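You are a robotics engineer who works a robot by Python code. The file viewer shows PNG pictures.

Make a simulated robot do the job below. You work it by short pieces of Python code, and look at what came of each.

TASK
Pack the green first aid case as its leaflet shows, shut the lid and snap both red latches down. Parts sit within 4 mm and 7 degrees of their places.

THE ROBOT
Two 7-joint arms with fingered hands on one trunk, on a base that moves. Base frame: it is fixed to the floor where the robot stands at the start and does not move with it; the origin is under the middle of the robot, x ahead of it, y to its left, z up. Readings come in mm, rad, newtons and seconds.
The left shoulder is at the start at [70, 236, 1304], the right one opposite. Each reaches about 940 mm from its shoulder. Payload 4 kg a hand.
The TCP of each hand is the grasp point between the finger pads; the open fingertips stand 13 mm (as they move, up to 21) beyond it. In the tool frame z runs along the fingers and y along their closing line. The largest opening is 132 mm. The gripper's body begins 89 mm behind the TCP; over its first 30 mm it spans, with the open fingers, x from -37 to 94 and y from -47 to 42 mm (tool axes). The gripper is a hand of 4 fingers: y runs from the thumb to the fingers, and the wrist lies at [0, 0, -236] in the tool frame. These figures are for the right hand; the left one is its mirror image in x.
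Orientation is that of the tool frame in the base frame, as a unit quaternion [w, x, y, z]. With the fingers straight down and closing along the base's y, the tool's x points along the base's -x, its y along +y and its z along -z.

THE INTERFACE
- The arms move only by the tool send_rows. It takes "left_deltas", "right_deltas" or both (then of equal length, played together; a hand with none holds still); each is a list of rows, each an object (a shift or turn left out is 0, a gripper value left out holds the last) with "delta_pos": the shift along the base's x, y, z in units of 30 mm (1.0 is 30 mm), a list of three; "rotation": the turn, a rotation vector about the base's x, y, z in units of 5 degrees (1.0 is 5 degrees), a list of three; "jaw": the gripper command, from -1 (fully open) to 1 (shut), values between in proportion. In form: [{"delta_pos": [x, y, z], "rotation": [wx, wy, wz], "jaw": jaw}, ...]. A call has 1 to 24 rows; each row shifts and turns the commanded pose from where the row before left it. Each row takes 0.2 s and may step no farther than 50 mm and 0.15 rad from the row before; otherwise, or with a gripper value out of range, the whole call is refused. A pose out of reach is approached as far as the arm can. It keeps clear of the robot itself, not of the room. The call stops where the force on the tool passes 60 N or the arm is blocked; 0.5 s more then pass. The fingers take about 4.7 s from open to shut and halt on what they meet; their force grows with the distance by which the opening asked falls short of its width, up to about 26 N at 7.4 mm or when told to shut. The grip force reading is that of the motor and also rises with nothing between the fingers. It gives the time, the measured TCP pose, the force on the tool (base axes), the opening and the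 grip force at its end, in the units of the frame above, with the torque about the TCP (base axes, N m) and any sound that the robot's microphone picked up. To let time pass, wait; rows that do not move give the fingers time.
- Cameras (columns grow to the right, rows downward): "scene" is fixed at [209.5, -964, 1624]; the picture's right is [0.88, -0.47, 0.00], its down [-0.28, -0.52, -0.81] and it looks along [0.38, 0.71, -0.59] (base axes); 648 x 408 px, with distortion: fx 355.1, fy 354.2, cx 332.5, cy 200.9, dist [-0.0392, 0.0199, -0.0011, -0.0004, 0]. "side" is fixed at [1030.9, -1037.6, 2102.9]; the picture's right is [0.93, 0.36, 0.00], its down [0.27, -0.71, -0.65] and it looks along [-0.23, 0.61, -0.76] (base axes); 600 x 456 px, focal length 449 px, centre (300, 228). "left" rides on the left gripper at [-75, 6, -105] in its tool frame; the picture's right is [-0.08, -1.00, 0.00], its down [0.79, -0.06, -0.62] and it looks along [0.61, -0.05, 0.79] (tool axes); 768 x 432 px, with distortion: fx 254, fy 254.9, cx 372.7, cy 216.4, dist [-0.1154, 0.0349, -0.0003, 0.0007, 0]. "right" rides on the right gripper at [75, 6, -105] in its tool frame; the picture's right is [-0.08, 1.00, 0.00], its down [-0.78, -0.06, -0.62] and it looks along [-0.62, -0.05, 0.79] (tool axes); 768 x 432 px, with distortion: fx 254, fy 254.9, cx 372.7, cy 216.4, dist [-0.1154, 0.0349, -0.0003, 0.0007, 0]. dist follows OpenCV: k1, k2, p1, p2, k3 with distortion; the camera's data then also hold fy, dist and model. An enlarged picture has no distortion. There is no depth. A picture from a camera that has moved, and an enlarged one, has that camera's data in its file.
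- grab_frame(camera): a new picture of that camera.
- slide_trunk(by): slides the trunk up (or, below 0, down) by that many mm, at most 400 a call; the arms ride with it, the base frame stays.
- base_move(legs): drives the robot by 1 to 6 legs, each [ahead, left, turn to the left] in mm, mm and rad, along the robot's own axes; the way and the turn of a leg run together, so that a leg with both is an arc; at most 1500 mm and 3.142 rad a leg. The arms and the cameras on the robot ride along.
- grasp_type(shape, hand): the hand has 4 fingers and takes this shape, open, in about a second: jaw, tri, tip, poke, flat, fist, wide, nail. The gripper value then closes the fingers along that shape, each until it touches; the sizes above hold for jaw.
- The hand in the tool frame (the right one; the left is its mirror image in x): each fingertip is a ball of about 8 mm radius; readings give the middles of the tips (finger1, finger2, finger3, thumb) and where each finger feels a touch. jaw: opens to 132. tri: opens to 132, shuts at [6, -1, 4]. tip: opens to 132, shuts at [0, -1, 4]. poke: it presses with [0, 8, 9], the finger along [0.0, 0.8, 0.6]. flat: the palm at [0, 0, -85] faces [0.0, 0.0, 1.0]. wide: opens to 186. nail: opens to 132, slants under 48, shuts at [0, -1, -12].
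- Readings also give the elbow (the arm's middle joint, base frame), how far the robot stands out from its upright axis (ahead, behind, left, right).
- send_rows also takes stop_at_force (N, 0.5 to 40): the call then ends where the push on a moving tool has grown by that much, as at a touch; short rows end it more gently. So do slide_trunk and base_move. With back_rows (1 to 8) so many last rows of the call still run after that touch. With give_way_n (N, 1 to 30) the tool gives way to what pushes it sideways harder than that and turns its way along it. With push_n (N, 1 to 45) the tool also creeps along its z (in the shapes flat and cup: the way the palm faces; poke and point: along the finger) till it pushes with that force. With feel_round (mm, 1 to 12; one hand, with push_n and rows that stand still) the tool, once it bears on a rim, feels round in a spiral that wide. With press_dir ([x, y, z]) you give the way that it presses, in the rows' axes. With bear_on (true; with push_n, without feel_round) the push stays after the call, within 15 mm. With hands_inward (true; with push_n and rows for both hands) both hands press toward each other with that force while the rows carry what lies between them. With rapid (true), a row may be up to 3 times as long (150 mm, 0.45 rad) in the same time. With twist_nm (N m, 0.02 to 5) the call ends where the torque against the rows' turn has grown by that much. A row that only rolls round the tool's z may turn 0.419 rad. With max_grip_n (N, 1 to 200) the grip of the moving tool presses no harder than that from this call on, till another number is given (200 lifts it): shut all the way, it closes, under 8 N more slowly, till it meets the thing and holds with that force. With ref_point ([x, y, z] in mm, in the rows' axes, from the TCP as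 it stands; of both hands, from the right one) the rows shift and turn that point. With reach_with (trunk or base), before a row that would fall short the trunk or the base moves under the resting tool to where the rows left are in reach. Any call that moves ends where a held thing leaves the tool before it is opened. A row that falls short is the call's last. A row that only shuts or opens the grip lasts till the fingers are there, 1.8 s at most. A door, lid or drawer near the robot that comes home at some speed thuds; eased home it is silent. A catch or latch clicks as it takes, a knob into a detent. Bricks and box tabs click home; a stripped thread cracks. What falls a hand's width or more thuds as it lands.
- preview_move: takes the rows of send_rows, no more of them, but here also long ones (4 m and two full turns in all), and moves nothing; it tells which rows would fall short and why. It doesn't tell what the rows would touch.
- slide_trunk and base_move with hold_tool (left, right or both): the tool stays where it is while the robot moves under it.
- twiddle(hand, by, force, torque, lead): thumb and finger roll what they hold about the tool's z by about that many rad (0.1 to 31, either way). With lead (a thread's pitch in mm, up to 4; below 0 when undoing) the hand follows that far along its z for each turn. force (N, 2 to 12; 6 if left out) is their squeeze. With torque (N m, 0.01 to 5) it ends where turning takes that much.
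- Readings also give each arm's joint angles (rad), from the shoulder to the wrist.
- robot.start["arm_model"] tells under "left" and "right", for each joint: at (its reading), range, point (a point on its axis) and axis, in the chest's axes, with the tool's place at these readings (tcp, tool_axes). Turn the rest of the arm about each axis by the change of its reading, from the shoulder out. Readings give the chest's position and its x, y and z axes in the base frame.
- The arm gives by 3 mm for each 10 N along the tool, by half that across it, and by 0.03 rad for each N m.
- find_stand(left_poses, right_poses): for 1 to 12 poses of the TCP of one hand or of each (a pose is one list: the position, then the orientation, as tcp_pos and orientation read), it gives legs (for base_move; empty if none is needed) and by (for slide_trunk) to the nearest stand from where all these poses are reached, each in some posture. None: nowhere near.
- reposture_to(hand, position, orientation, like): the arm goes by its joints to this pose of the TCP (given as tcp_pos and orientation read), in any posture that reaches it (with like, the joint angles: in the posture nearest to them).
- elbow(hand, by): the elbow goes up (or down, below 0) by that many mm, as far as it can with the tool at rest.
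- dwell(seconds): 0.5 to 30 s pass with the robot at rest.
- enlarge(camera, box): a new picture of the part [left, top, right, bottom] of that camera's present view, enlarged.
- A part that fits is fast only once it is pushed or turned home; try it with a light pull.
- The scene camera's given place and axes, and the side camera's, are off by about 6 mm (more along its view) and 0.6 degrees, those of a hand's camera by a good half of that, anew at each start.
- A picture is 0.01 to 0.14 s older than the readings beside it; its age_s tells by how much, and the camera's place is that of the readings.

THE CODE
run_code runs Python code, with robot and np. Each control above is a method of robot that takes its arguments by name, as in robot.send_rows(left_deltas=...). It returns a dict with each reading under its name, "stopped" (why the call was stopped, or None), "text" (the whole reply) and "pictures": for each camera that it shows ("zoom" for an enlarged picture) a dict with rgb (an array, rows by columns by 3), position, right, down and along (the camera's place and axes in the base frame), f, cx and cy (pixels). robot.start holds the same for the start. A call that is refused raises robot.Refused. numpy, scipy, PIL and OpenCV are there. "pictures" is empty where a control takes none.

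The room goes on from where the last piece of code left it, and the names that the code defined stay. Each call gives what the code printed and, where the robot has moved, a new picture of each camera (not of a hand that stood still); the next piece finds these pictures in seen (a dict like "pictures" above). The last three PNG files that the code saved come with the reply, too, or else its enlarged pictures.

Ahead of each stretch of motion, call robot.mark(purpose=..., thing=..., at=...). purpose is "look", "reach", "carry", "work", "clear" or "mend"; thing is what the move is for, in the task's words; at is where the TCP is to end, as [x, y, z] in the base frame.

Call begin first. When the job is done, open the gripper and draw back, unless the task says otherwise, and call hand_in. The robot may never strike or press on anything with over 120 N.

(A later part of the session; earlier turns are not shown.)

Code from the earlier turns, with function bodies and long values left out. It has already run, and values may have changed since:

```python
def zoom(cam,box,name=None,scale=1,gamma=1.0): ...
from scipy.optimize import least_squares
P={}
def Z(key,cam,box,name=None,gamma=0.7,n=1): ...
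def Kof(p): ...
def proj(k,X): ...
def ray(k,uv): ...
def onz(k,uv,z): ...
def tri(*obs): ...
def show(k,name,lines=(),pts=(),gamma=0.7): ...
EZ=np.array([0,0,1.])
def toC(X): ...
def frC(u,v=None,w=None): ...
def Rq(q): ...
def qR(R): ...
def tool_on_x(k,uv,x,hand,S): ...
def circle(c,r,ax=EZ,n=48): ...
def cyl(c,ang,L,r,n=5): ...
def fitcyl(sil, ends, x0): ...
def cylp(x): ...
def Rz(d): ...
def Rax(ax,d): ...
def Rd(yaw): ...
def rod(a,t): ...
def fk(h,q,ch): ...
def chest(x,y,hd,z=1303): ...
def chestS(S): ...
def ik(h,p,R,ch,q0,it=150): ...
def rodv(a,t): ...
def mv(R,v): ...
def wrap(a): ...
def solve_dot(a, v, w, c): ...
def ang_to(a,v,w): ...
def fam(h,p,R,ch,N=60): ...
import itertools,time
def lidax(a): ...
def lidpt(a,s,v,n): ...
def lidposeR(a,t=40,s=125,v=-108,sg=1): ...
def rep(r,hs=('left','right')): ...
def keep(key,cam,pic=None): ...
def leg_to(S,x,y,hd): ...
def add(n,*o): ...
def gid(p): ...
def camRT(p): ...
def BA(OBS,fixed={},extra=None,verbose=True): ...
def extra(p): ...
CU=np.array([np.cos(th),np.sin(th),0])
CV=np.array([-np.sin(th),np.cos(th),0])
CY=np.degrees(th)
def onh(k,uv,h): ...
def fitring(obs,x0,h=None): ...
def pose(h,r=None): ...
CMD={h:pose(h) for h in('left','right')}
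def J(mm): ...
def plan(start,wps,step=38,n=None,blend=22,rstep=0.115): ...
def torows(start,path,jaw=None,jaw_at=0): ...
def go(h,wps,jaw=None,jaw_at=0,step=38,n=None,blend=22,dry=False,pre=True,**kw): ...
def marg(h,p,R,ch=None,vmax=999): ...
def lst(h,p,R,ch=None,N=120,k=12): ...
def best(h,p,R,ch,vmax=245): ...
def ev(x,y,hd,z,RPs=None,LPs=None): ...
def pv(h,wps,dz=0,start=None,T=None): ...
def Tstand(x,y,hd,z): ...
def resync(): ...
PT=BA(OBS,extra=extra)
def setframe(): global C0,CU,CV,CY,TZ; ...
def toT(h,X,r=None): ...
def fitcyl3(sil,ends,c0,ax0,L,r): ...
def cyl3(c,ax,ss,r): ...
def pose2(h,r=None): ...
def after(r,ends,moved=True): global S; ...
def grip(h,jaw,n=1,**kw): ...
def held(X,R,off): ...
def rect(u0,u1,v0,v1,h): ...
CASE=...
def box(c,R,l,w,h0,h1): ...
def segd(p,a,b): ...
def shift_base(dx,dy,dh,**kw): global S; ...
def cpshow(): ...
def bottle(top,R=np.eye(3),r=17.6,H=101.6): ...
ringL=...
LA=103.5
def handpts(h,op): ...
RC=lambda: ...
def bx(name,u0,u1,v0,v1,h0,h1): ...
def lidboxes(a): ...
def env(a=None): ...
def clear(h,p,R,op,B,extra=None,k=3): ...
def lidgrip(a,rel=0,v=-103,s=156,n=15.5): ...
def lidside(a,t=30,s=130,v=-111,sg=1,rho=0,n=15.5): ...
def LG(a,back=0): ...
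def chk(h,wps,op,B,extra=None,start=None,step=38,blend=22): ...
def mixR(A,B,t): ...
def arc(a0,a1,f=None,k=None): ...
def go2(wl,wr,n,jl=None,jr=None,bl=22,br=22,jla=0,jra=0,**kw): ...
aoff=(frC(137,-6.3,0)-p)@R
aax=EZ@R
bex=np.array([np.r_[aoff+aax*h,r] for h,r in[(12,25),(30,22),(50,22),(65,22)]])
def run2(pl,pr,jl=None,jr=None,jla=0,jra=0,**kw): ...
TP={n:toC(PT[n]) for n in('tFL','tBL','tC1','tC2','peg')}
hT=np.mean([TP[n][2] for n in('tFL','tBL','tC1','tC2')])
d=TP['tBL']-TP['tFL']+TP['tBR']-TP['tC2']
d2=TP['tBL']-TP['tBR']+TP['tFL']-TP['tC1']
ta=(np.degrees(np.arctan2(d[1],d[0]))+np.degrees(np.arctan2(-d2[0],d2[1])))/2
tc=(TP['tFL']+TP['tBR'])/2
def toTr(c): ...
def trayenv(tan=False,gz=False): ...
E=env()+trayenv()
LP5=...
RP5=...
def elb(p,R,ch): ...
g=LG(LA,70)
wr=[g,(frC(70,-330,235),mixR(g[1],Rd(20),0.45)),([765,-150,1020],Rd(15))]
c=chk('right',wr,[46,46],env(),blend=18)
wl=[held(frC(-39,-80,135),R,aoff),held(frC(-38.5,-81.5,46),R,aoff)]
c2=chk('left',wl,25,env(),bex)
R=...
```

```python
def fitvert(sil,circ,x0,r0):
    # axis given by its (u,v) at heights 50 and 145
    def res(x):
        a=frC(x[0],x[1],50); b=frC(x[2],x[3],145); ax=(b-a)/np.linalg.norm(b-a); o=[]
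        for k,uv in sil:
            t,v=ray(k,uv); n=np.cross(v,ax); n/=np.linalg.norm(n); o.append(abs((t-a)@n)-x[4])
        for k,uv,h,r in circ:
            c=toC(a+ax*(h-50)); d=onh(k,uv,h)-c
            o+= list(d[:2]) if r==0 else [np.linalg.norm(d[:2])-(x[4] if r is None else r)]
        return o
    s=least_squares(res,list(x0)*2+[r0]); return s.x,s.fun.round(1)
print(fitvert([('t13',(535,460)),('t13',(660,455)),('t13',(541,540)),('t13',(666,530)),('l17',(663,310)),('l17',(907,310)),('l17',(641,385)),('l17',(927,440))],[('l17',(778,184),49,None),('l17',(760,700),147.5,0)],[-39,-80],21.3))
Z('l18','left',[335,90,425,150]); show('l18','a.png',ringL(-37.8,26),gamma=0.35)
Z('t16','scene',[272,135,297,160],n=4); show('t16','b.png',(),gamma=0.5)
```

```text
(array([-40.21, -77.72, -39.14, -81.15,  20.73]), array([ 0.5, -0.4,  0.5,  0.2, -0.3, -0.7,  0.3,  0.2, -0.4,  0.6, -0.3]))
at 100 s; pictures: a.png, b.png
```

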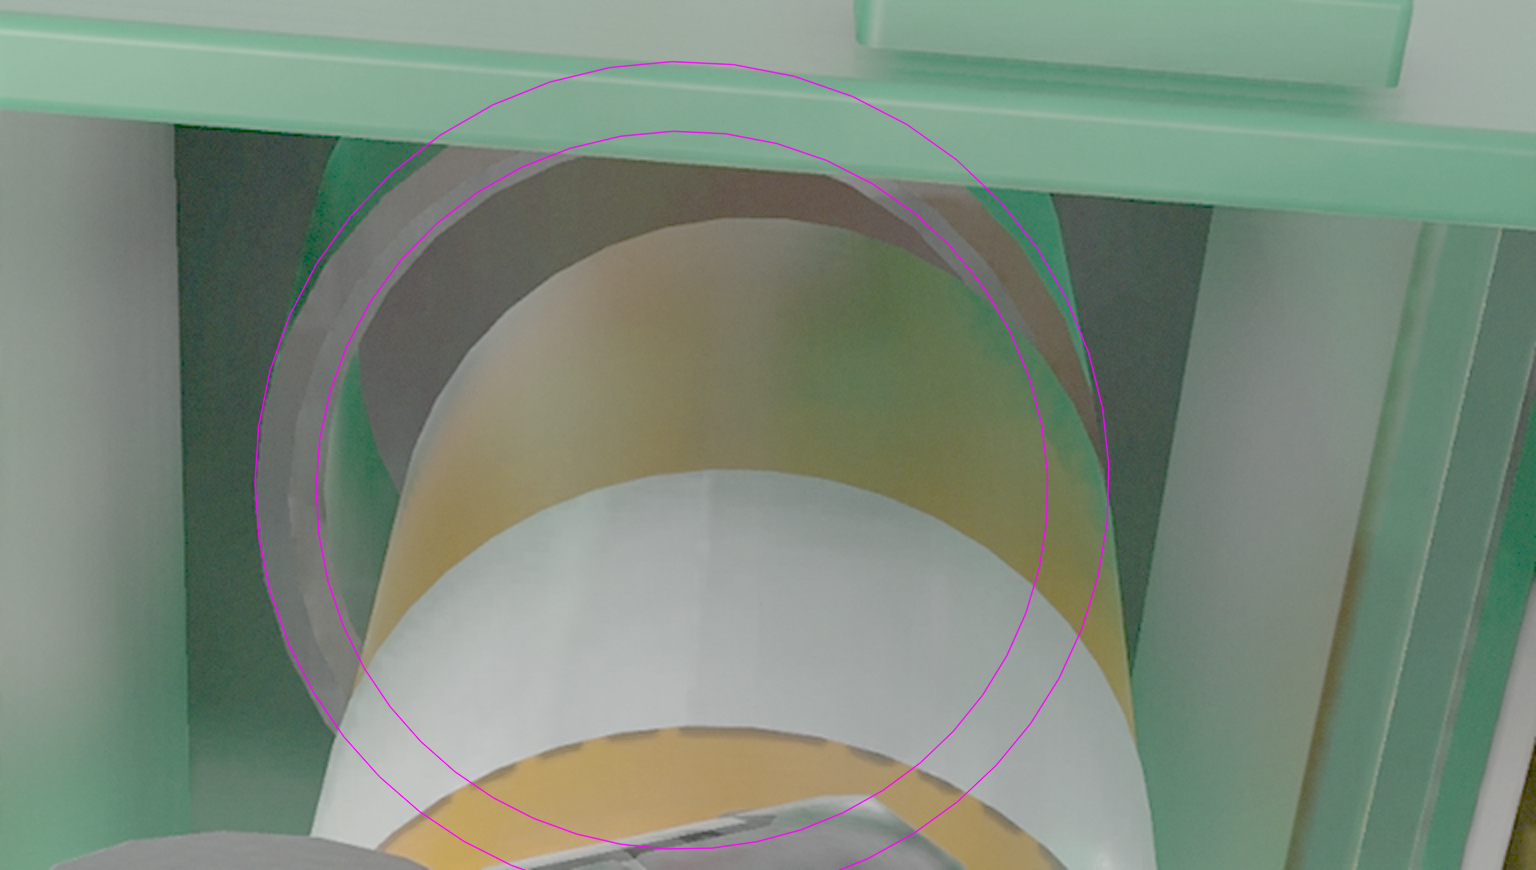

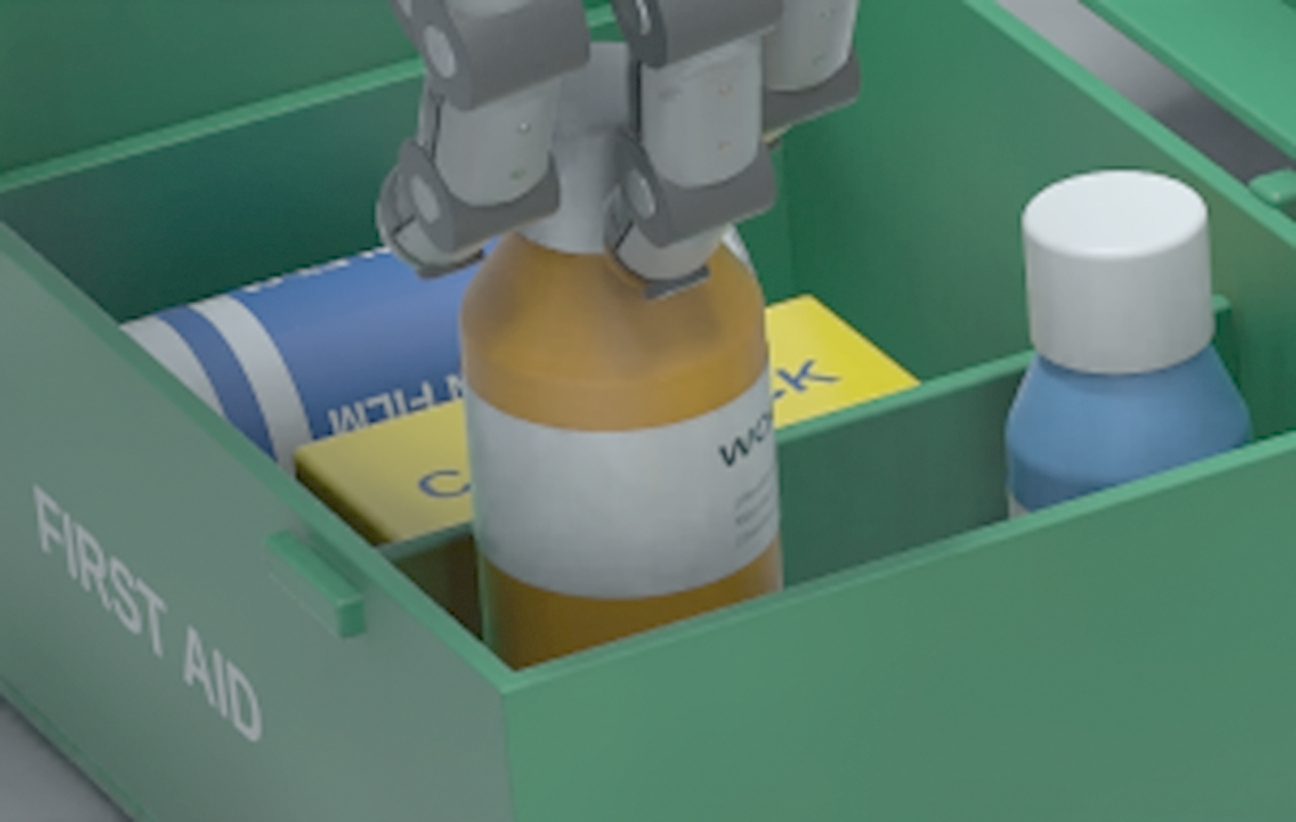

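```python
p,R=CMD['left']; b0=p+R@aoff+2.3*CU-4.2*CV; R2=Rax(CV,-0.6)@Rax(CU,-2.0)@R
go('left',[held(b0-5*EZ,R2,aoff),held(b0-39.8*EZ,R2,aoff)],step=6,blend=1.5,stop_at_force=3)
p,R=CMD['left']; print(toC(p+R@aoff)); L=CASE[:1]+bottle(frC(-37.8,-81.8,108.5),r=20.8)[:2]+bottle(frC(37.8,-81.8,108.5))[:2]
Z('l17','left',[270,70,480,250]); show('l17','a.png',L,gamma=0.5)
Z('t13','scene',[255,110,320,175]); show('t13','b.png',L,gamma=0.6)
```

```text
left err [ 0.25 -0.23 -0.2 ] [0.12 0.03 0.02]
t 102.2 stopped: None {}
left [636.7 323.6 921.7] C [-38.8  -80.05 101.41] ypr [-173.36    5.63    1.94] F [-0.3, 0.1, 0.2] M [0.01, 0.03, -0.03] open 11.9 gf 12.1
   q [1.581, 0.14, -2.152, 1.723, -0.929, -0.159, 1.246] elbowC [-155.75  154.19  569.11] tips [[-22.7, 0.3, 3.2], [-0.6, 20.2, 6.4], [23.0, 0.0, 2.7], [-0.1, -18.0, 3.4]] {'left_touch': [None, [0.4, 14.4, 5.9], None, [0.3, -10.4, 3.2]]}
[-37.02 -84.8    6.43]
at 102 s; pictures: scene, left, side, a.png, b.png
```

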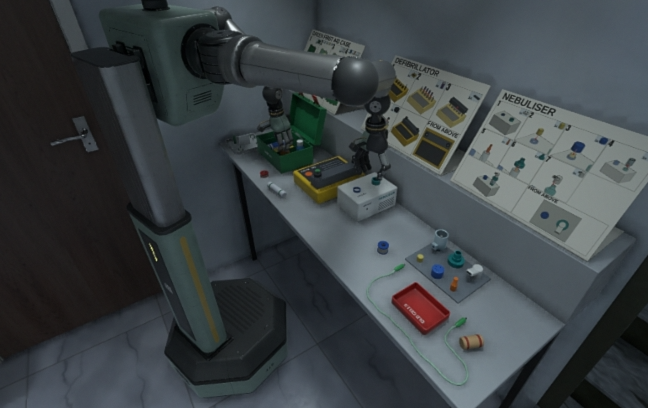

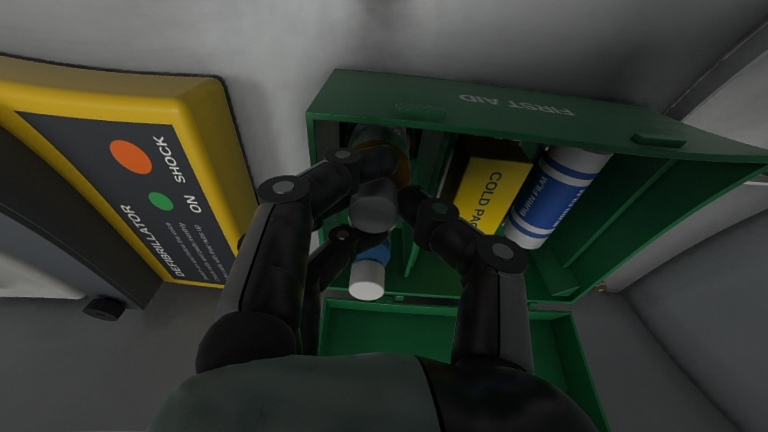

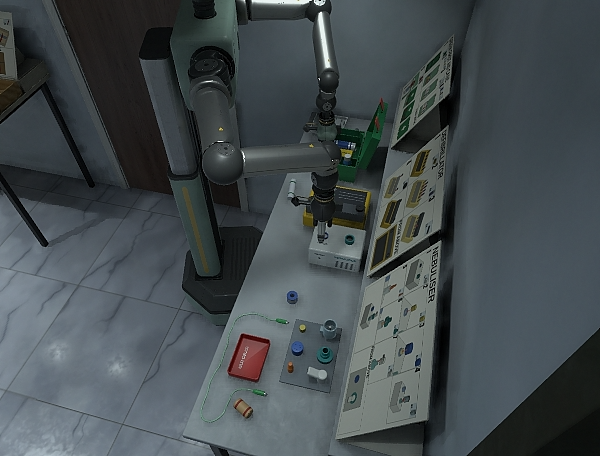

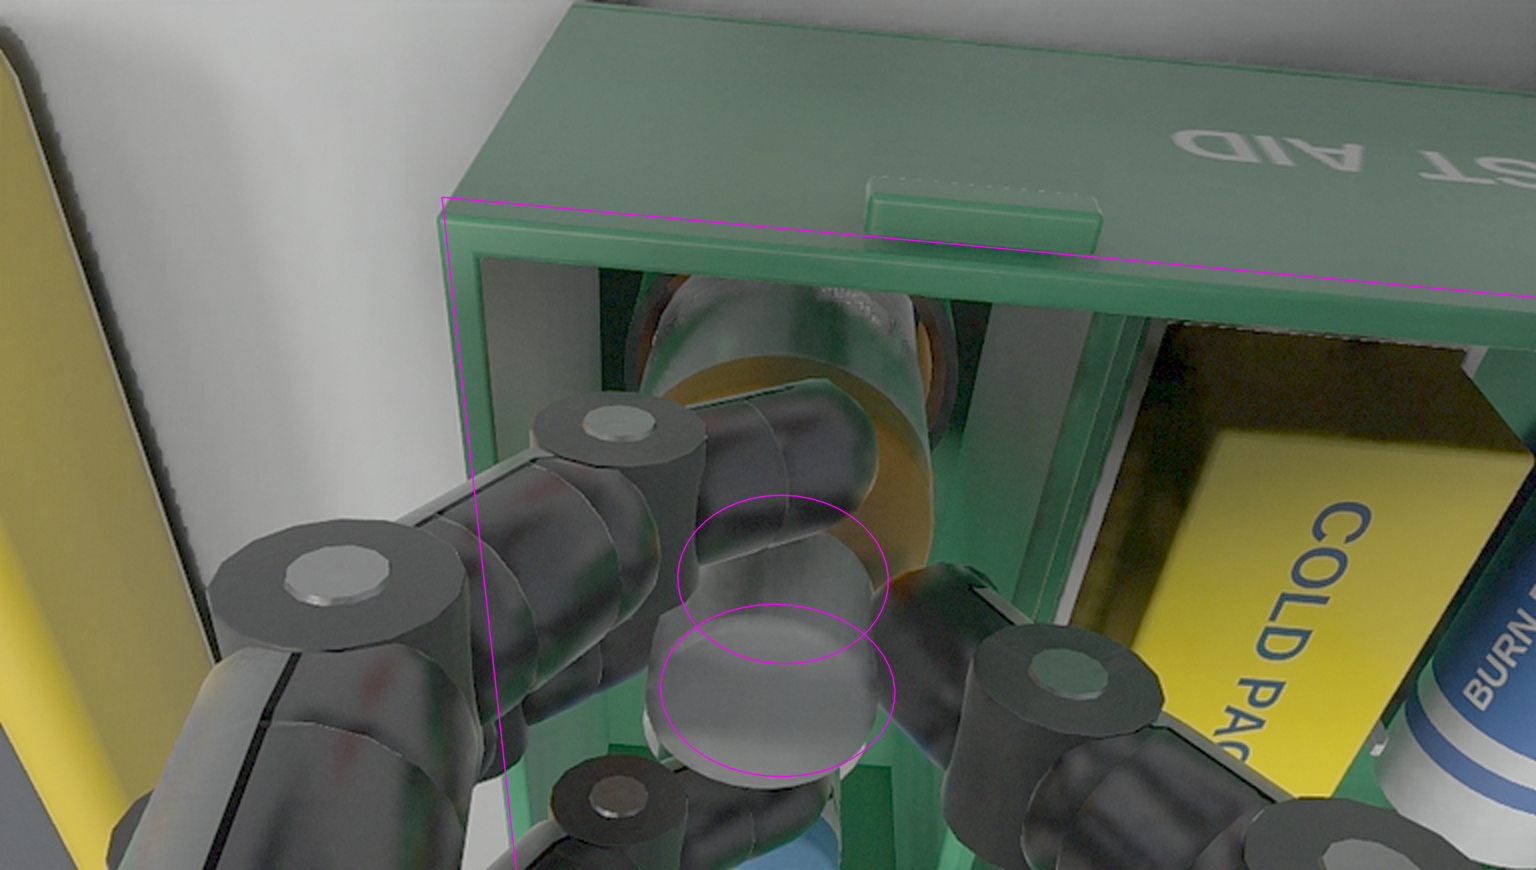

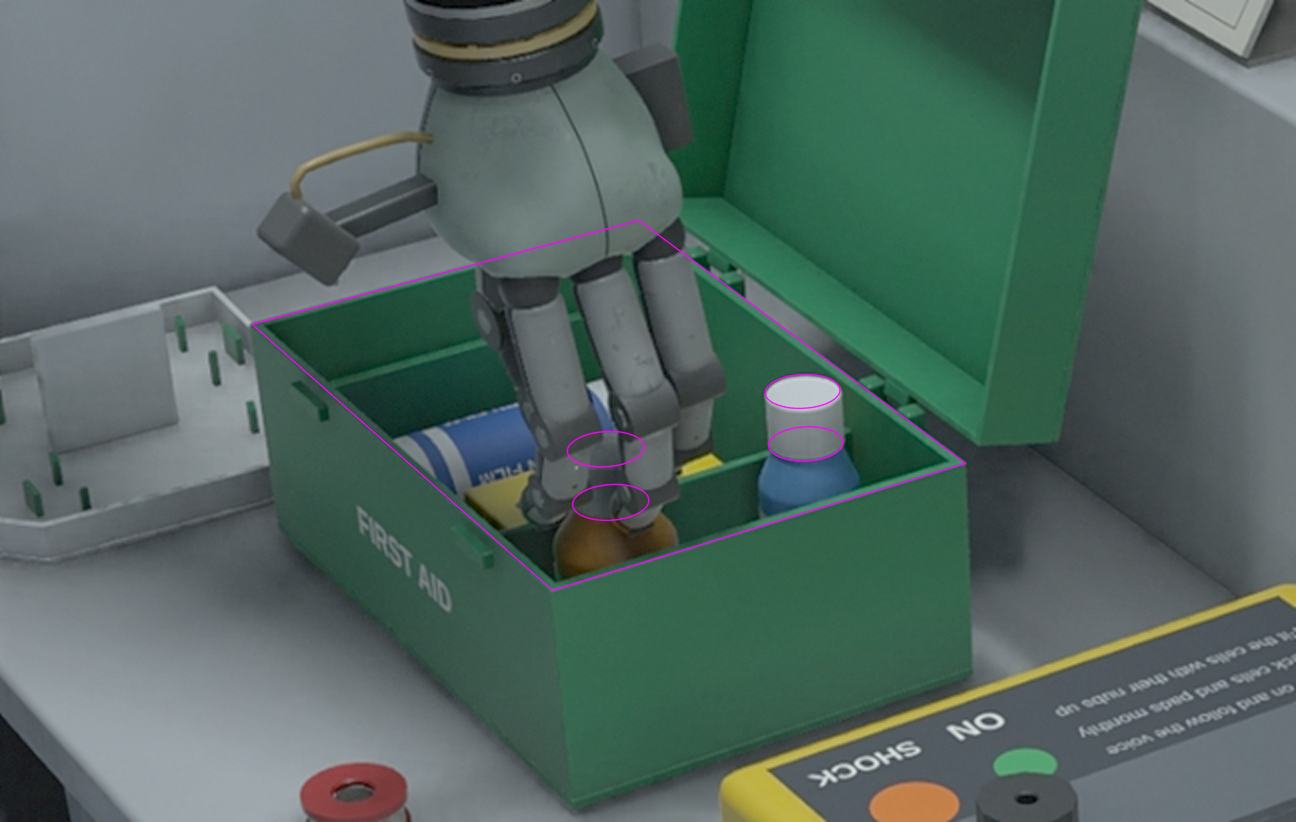

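```python
robot.mark(purpose='clear',thing='amber wound cleanser bottle',at=frC(-45,-30,175).tolist())
grip('left',J(40))
p,R=CMD['left']
go('left',[(p+EZ*45,R),(frC(-45,-30,175),Rd(184.7))],step=30,blend=12)
def elbmax(p,R,ch):
    F=fam('left',p,R,ch); F=F[(F[:,2]<0)&(F[:,4]<0)&(F[:,1]<1.7)&(F[:,9]>1100)]
    return 999 if not len(F) else toC(F[:,7:10])[:,1].max()
LP5[1]=(frC(-100,205,150),Rd(184.6)); LP5[2]=(frC(-55,110,170),Rd(95))
res=[]
for x,y,hd in itertools.product([220,240,260,280],[-60,-40,-20,0,20],[8,12,16,20]):
    ch=chest(x,y,hd,1402); res.append([x,y,hd,max(elbmax(*q,ch) for q in LP5)]+[marg('left',*q,ch) for q in LP5]+[marg('right',*q,ch) for q in RP5[:4]])
res=np.array(res); ok=res[res[:,3]<235]
for r in ok[np.argsort(-ok[:,4:].min(1))][:10]: print(r[:4].round(),r[4:])
Z('l19','left',[230,30,560,260]); show('l19','a.png',L,gamma=0.55)
Z('t13','scene',[255,110,320,175]); show('t13','b.png',L,gamma=0.6)
```

```text
left err [ 0.13 -0.16  0.2 ] [0.06 0.01 0.01]
t 103.9 stopped: None {}
left [636.7 323.5 922. ] C [-38.81 -80.15 101.71] ypr [-173.36    5.63    1.94] F [-0.2, -0.7, -0.4] M [-0.03, -0.01, -0.02] open 41.4 gf 0.0
   q [1.581, 0.14, -2.152, 1.724, -0.93, -0.159, 1.246] elbowC [-155.75  154.19  569.11] tips [[-23.1, 28.0, 4.8], [-0.1, 29.9, 4.9], [23.4, 27.9, 5.3], [-0.7, -29.5, 3.6]] {}
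{'left_mean force': [-0.28, -0.09, -0.23], 'right_mean force': [-0.09, -0.06, -0.07]}
left err [ 2.94 -0.13  0.35] [ 0.23 -0.11  0.23]
t 106.3 stopped: None {}
left [627.4 372.5 995.2] C [-42.44 -30.4  174.91] ypr [-175.07    0.12   -0.22] F [-0.2, 0.0, 0.7] M [0.02, 0.0, 0.03] open 40.3 gf 0.0
   q [1.751, 0.244, -2.108, 1.808, -1.056, 0.052, 1.197] elbowC [-172.82  179.    628.31] tips [[-23.1, 28.0, 4.8], [0.1, 27.8, 5.3], [23.4, 27.9, 5.3], [-0.7, -29.5, 3.6]] {}
[260. -60.  20. 164.] [0.49 0.35 0.35 0.35 0.35 0.45 0.45 0.51 0.45 0.3  0.21 0.32 0.23]
[220.   0.  12. 225.] [0.34 0.22 0.34 0.35 0.45 0.45 0.45 0.5  0.45 0.37 0.21 0.45 0.37]
[240. -60.  20. 160.] [0.52 0.35 0.35 0.36 0.34 0.45 0.45 0.5  0.45 0.3  0.2  0.35 0.26]
[220. -20.  12. 205.] [0.35 0.23 0.34 0.35 0.42 0.45 0.45 0.51 0.45 0.48 0.2  0.49 0.4 ]
[280. -60.  20. 166.] [0.44 0.3  0.35 0.35 0.36 0.45 0.45 0.52 0.45 0.3  0.2  0.32 0.21]
[280. -60.  16. 167.] [0.34 0.2  0.3  0.35 0.36 0.45 0.45 0.53 0.45 0.3  0.2  0.4  0.33]
[240. -40.  20. 182.] [0.52 0.35 0.35 0.36 0.38 0.45 0.45 0.5  0.45 0.3  0.2  0.32 0.21]
[220. -40.  12. 184.] [0.36 0.24 0.34 0.35 0.37 0.45 0.45 0.54 0.45 0.57 0.19 0.51 0.4 ]
[280. -40.  16. 188.] [0.33 0.18 0.3  0.35 0.39 0.43 0.45 0.54 0.45 0.3  0.2  0.35 0.26]
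[260. -60.  16. 166.] [0.38 0.26 0.33 0.35 0.36 0.45 0.45 0.55 0.45 0.3  0.18 0.41 0.35]
at 106 s; pictures: scene, left, side, a.png, b.png
```

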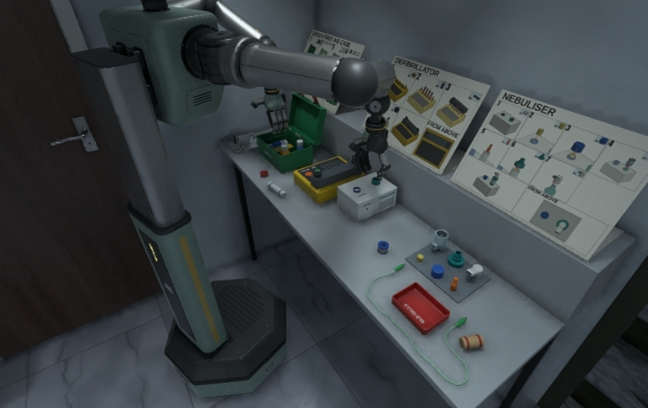

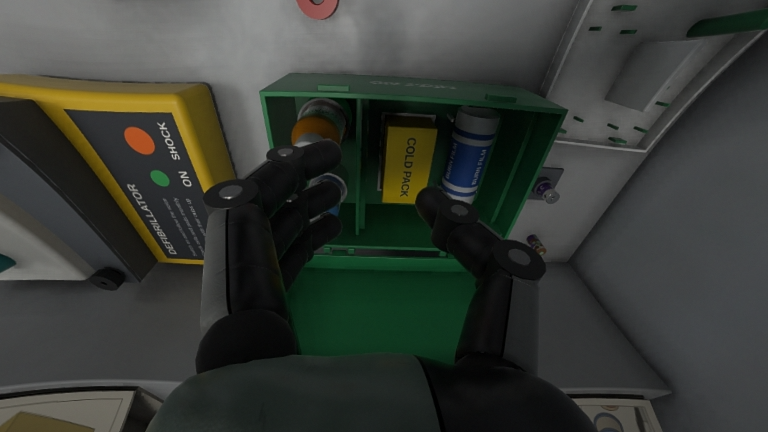

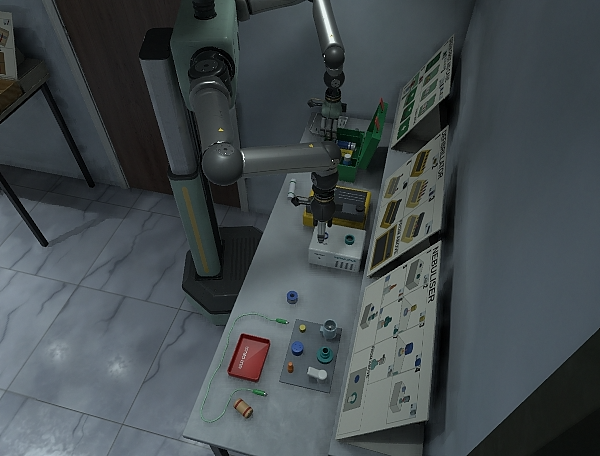

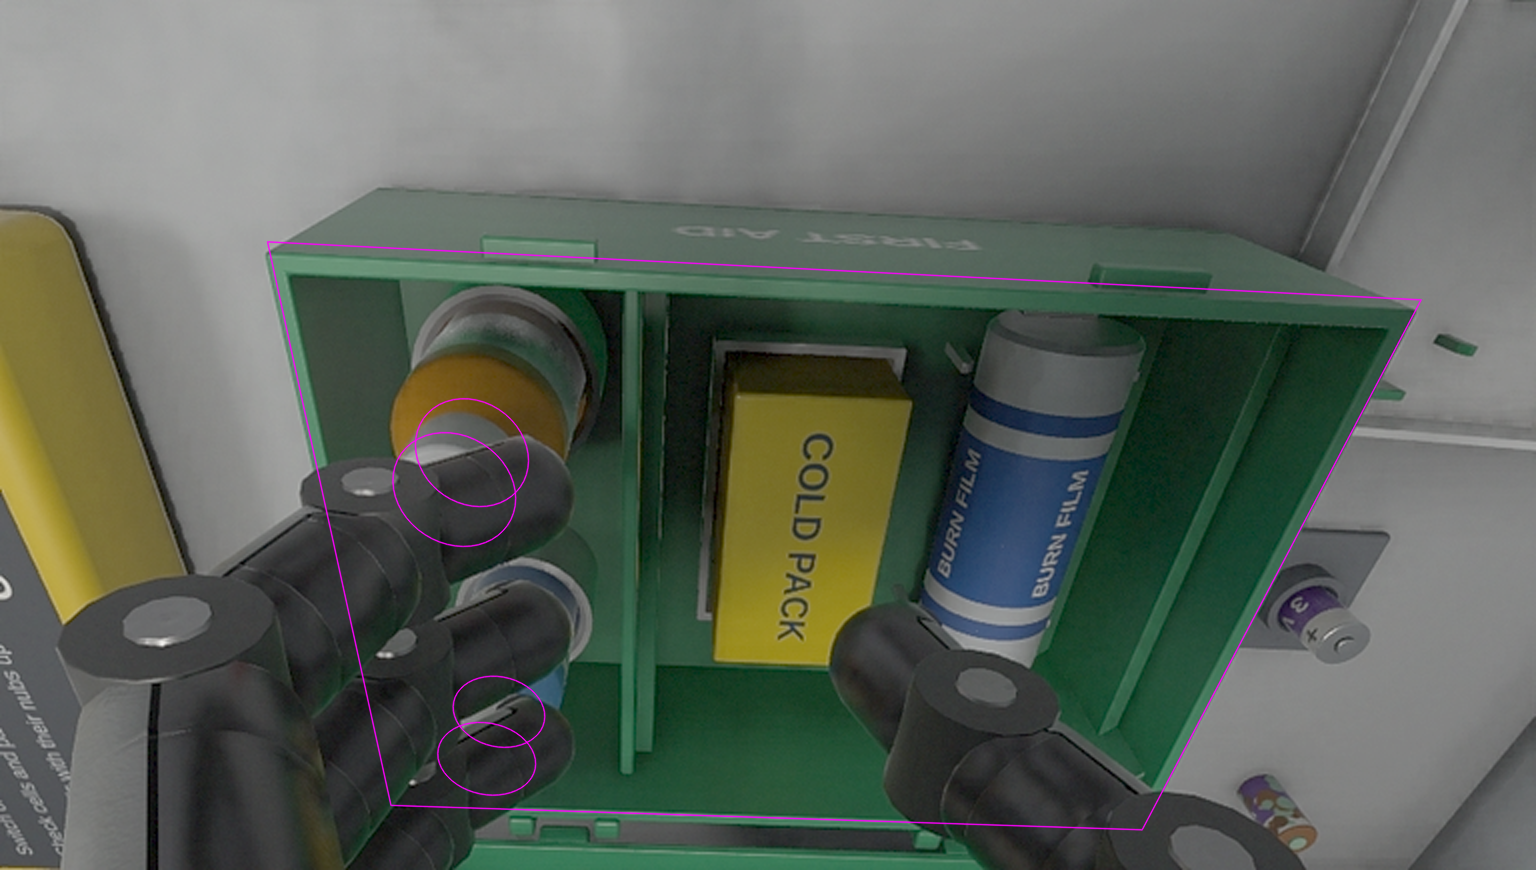

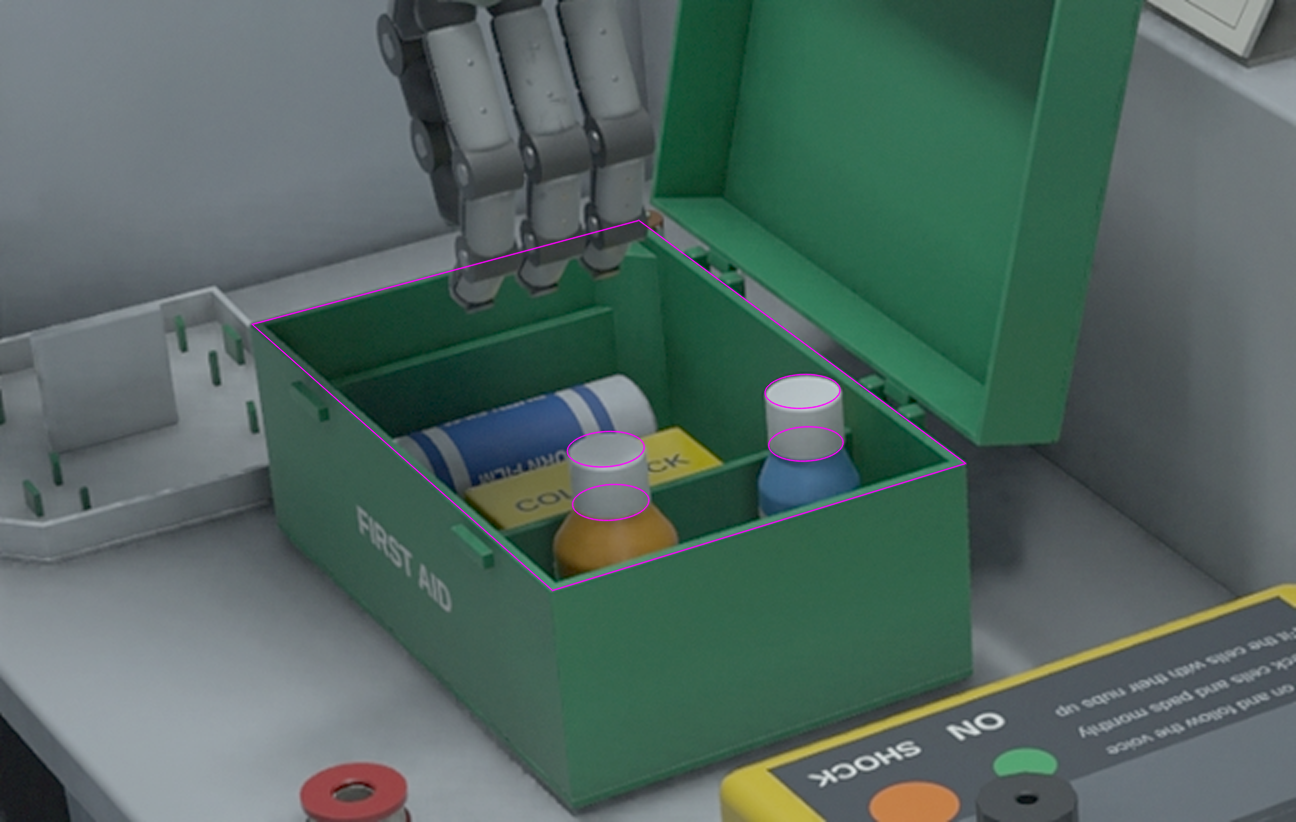

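```python
tR=Rd(180+CY+ta); tg=frC(tc)+EZ*44
robot.mark(purpose='reach',thing='tray',at=tg.tolist())
shift_base(3,-160,-9,hold_tool='left')
go('left',[(frC(-85,150,160),tR),(tg+EZ*65-CV*8,tR),(tg+EZ*30,tR)],jaw=J(26),blend=20)
def trayL(c,R):
    # c: bottom centre, R: tray axes (as it sits in the case: u,v,up)
    f=lambda l:[c+R@np.array(x,float) for x in l]
    o=[(74.8,-78.8),(-74.8,-78.8),(-74.8,78.8),(56,78.8),(74.8,60.2),(74.8,-78.8)]
    return [f([(*x,14) for x in o]),f([(*x,0) for x in o]),f([(25.3,0.5,51),(-25.3,0.5,51)]),circle(c+R@[36.8,-39.3,43],6,R[:,2])]
L=trayL(frC(tc),Rz(180+CY+ta))
Z('l20','left',[170,10,580,330]); show('l20','a.png',L+CASE[:1],gamma=0.7)
Z('t17','side',[300,85,360,145]); show('t17','b.png',L,gamma=0.6)
Z('t18','scene',[215,100,275,160]); show('t18','c.png',L,gamma=0.6)
```

```text
t 110.2 stopped: None {}
left [625.1 370.4 995.1] C [-44.96 -32.23 174.81] ypr [-175.07   -0.22   -0.12] F [-0.6, 0.2, 0.2] M [-0.01, 0.01, 0.01] open 40.3 gf 0.0
   q [1.871, 0.761, -2.316, 1.862, -1.002, 0.059, 0.859] elbowC [-234.76  122.83  638.31] tips [[-23.1, 28.0, 4.8], [0.1, 27.8, 5.3], [23.4, 27.9, 5.3], [-0.7, -29.5, 3.6]] {}
right [ 717.8 -392.5 1018.4] C [ -40.23 -800.72  198.11] ypr [6.07 0.23 0.01] F [0.7, 0.4, -0.3] M [-0.05, 0.0, 0.02] open 47.5 gf 0.0
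   q [1.642, 1.503, -1.869, 1.944, -1.356, -0.077, 0.59] elbowC [-281.46 -933.78  578.21] tips [[23.4, 31.1, 4.8], [0.7, 31.5, 5.9], [-23.3, 30.6, 5.1], [-0.1, -33.9, 2.8]] {}
[225.1, -25.4, 1402.4] 15.153607175071695
left err [-1.27 -0.84  1.07] [0.11 0.23 0.28]
t 113.5 stopped: None {}
left [539.1 618.4 895.1] C [-102.    223.99   74.81] ypr [-175.07   -0.22   -0.12] F [-1.0, 0.1, -0.3] M [0.04, 0.01, 0.02] open 24.8 gf 0.1
   q [1.524, 1.126, -2.185, 1.347, -0.923, 0.112, 0.087] elbowC [-333.4   189.26  555.01] tips [[-22.4, 21.0, 6.6], [0.2, 21.2, 4.2], [23.0, 21.2, 5.8], [0.1, -22.3, 4.3]] {}
at 114 s; pictures: scene, right, left, side, a.png, b.png, c.png
```

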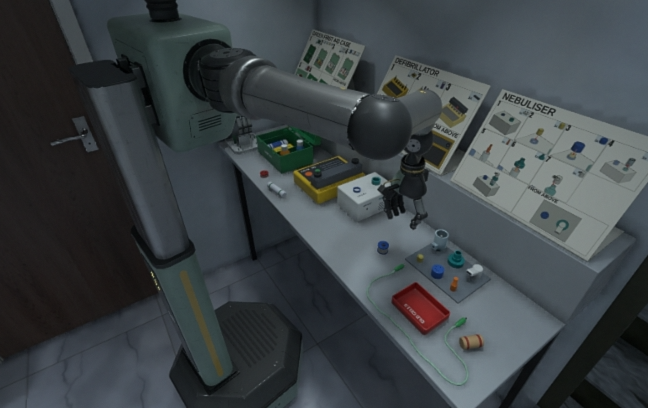

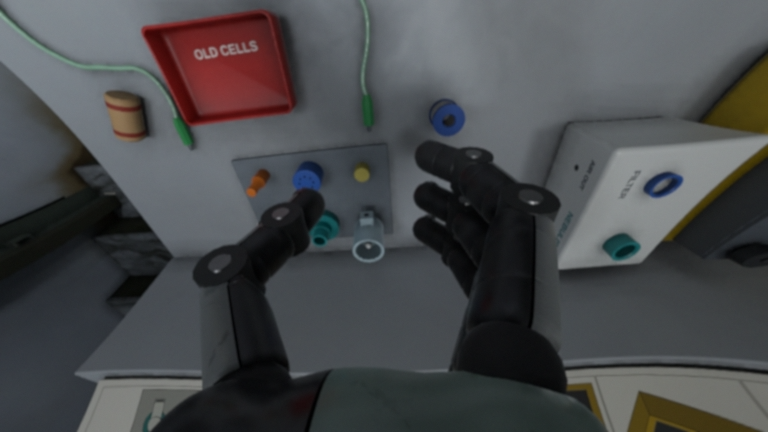

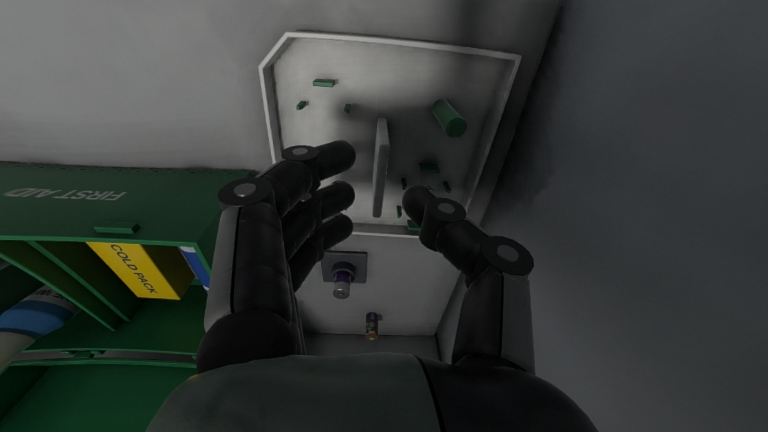

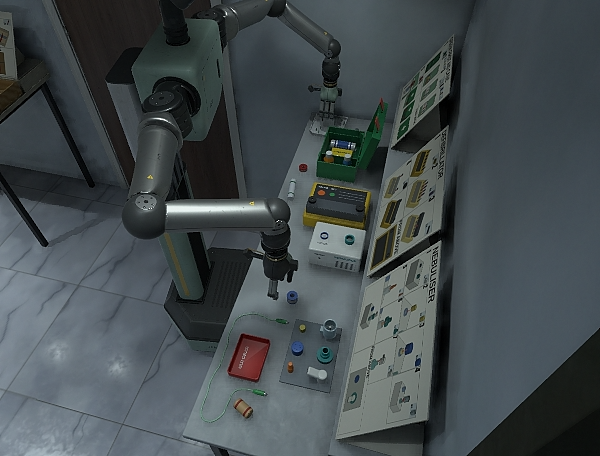

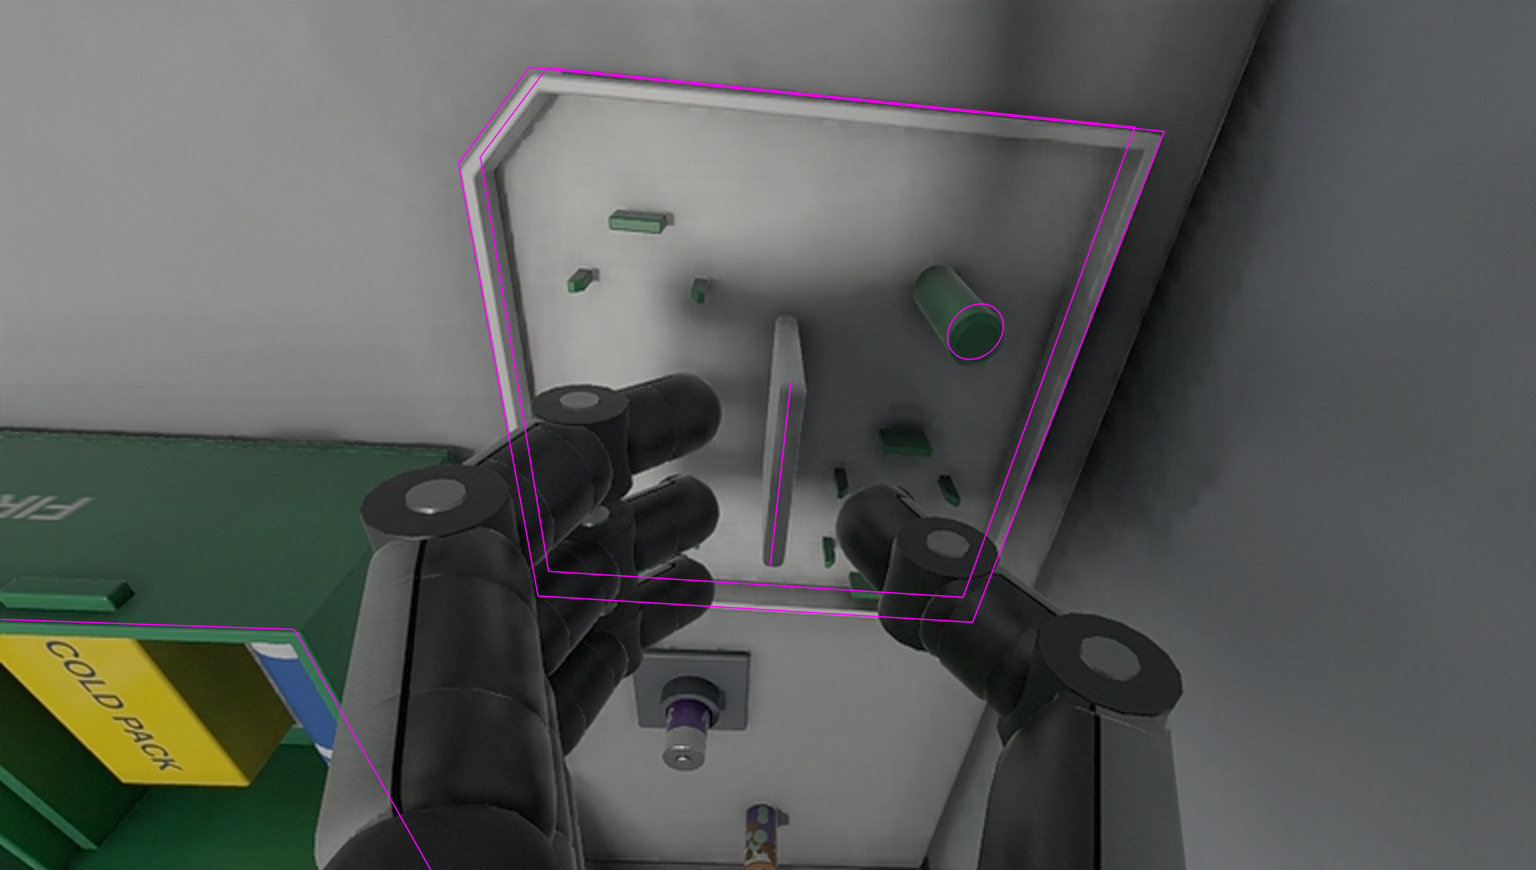

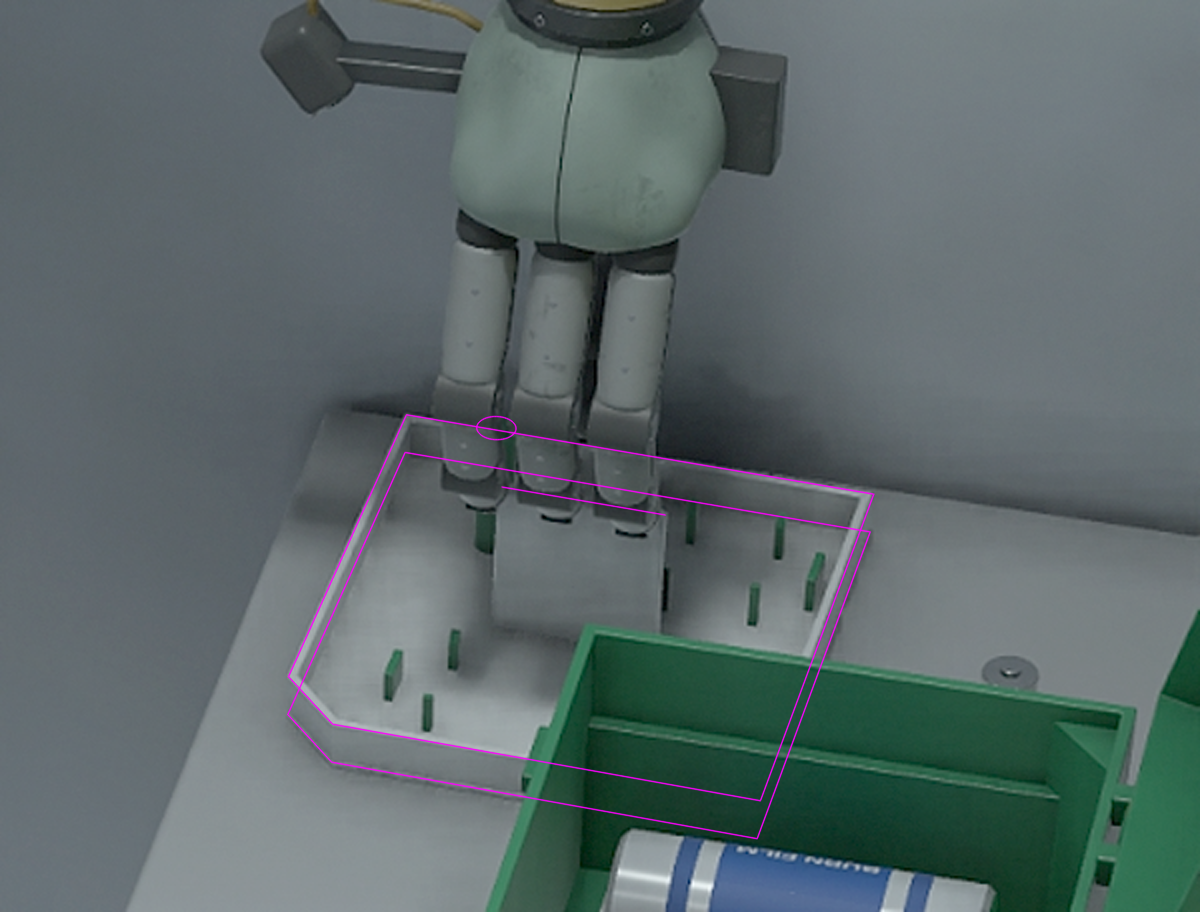

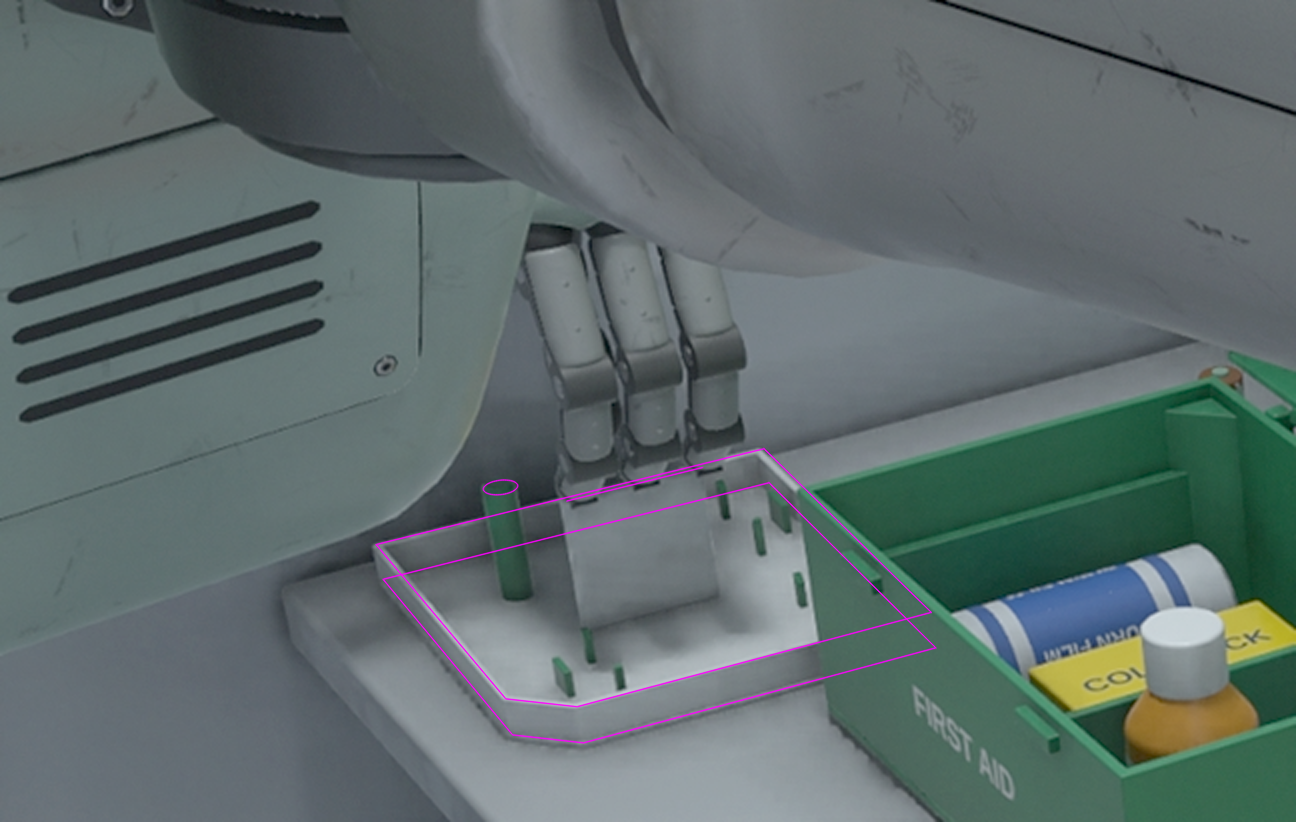

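```python
import inspect
for c in ['scene','side','left']:
    p=robot.grab_frame(camera=c)['pictures'][c]; p=dict(p); p['cam']=c; p['s']=2; P['now_'+c]=p
Rt=Rz(180+CY+ta)
print(tc,ta,tg)
for c,n in zip(['scene','side','left'],'abc'):
    show('now_'+c,n+'.png',trayL(frC([tc[0],tc[1],0]),Rt))
```

```text
[-100.6   224.28    0.  ] -1.9300979557007585 [540.46 618.84 864.29]
at 114 s; pictures: a.png, b.png, c.png
```

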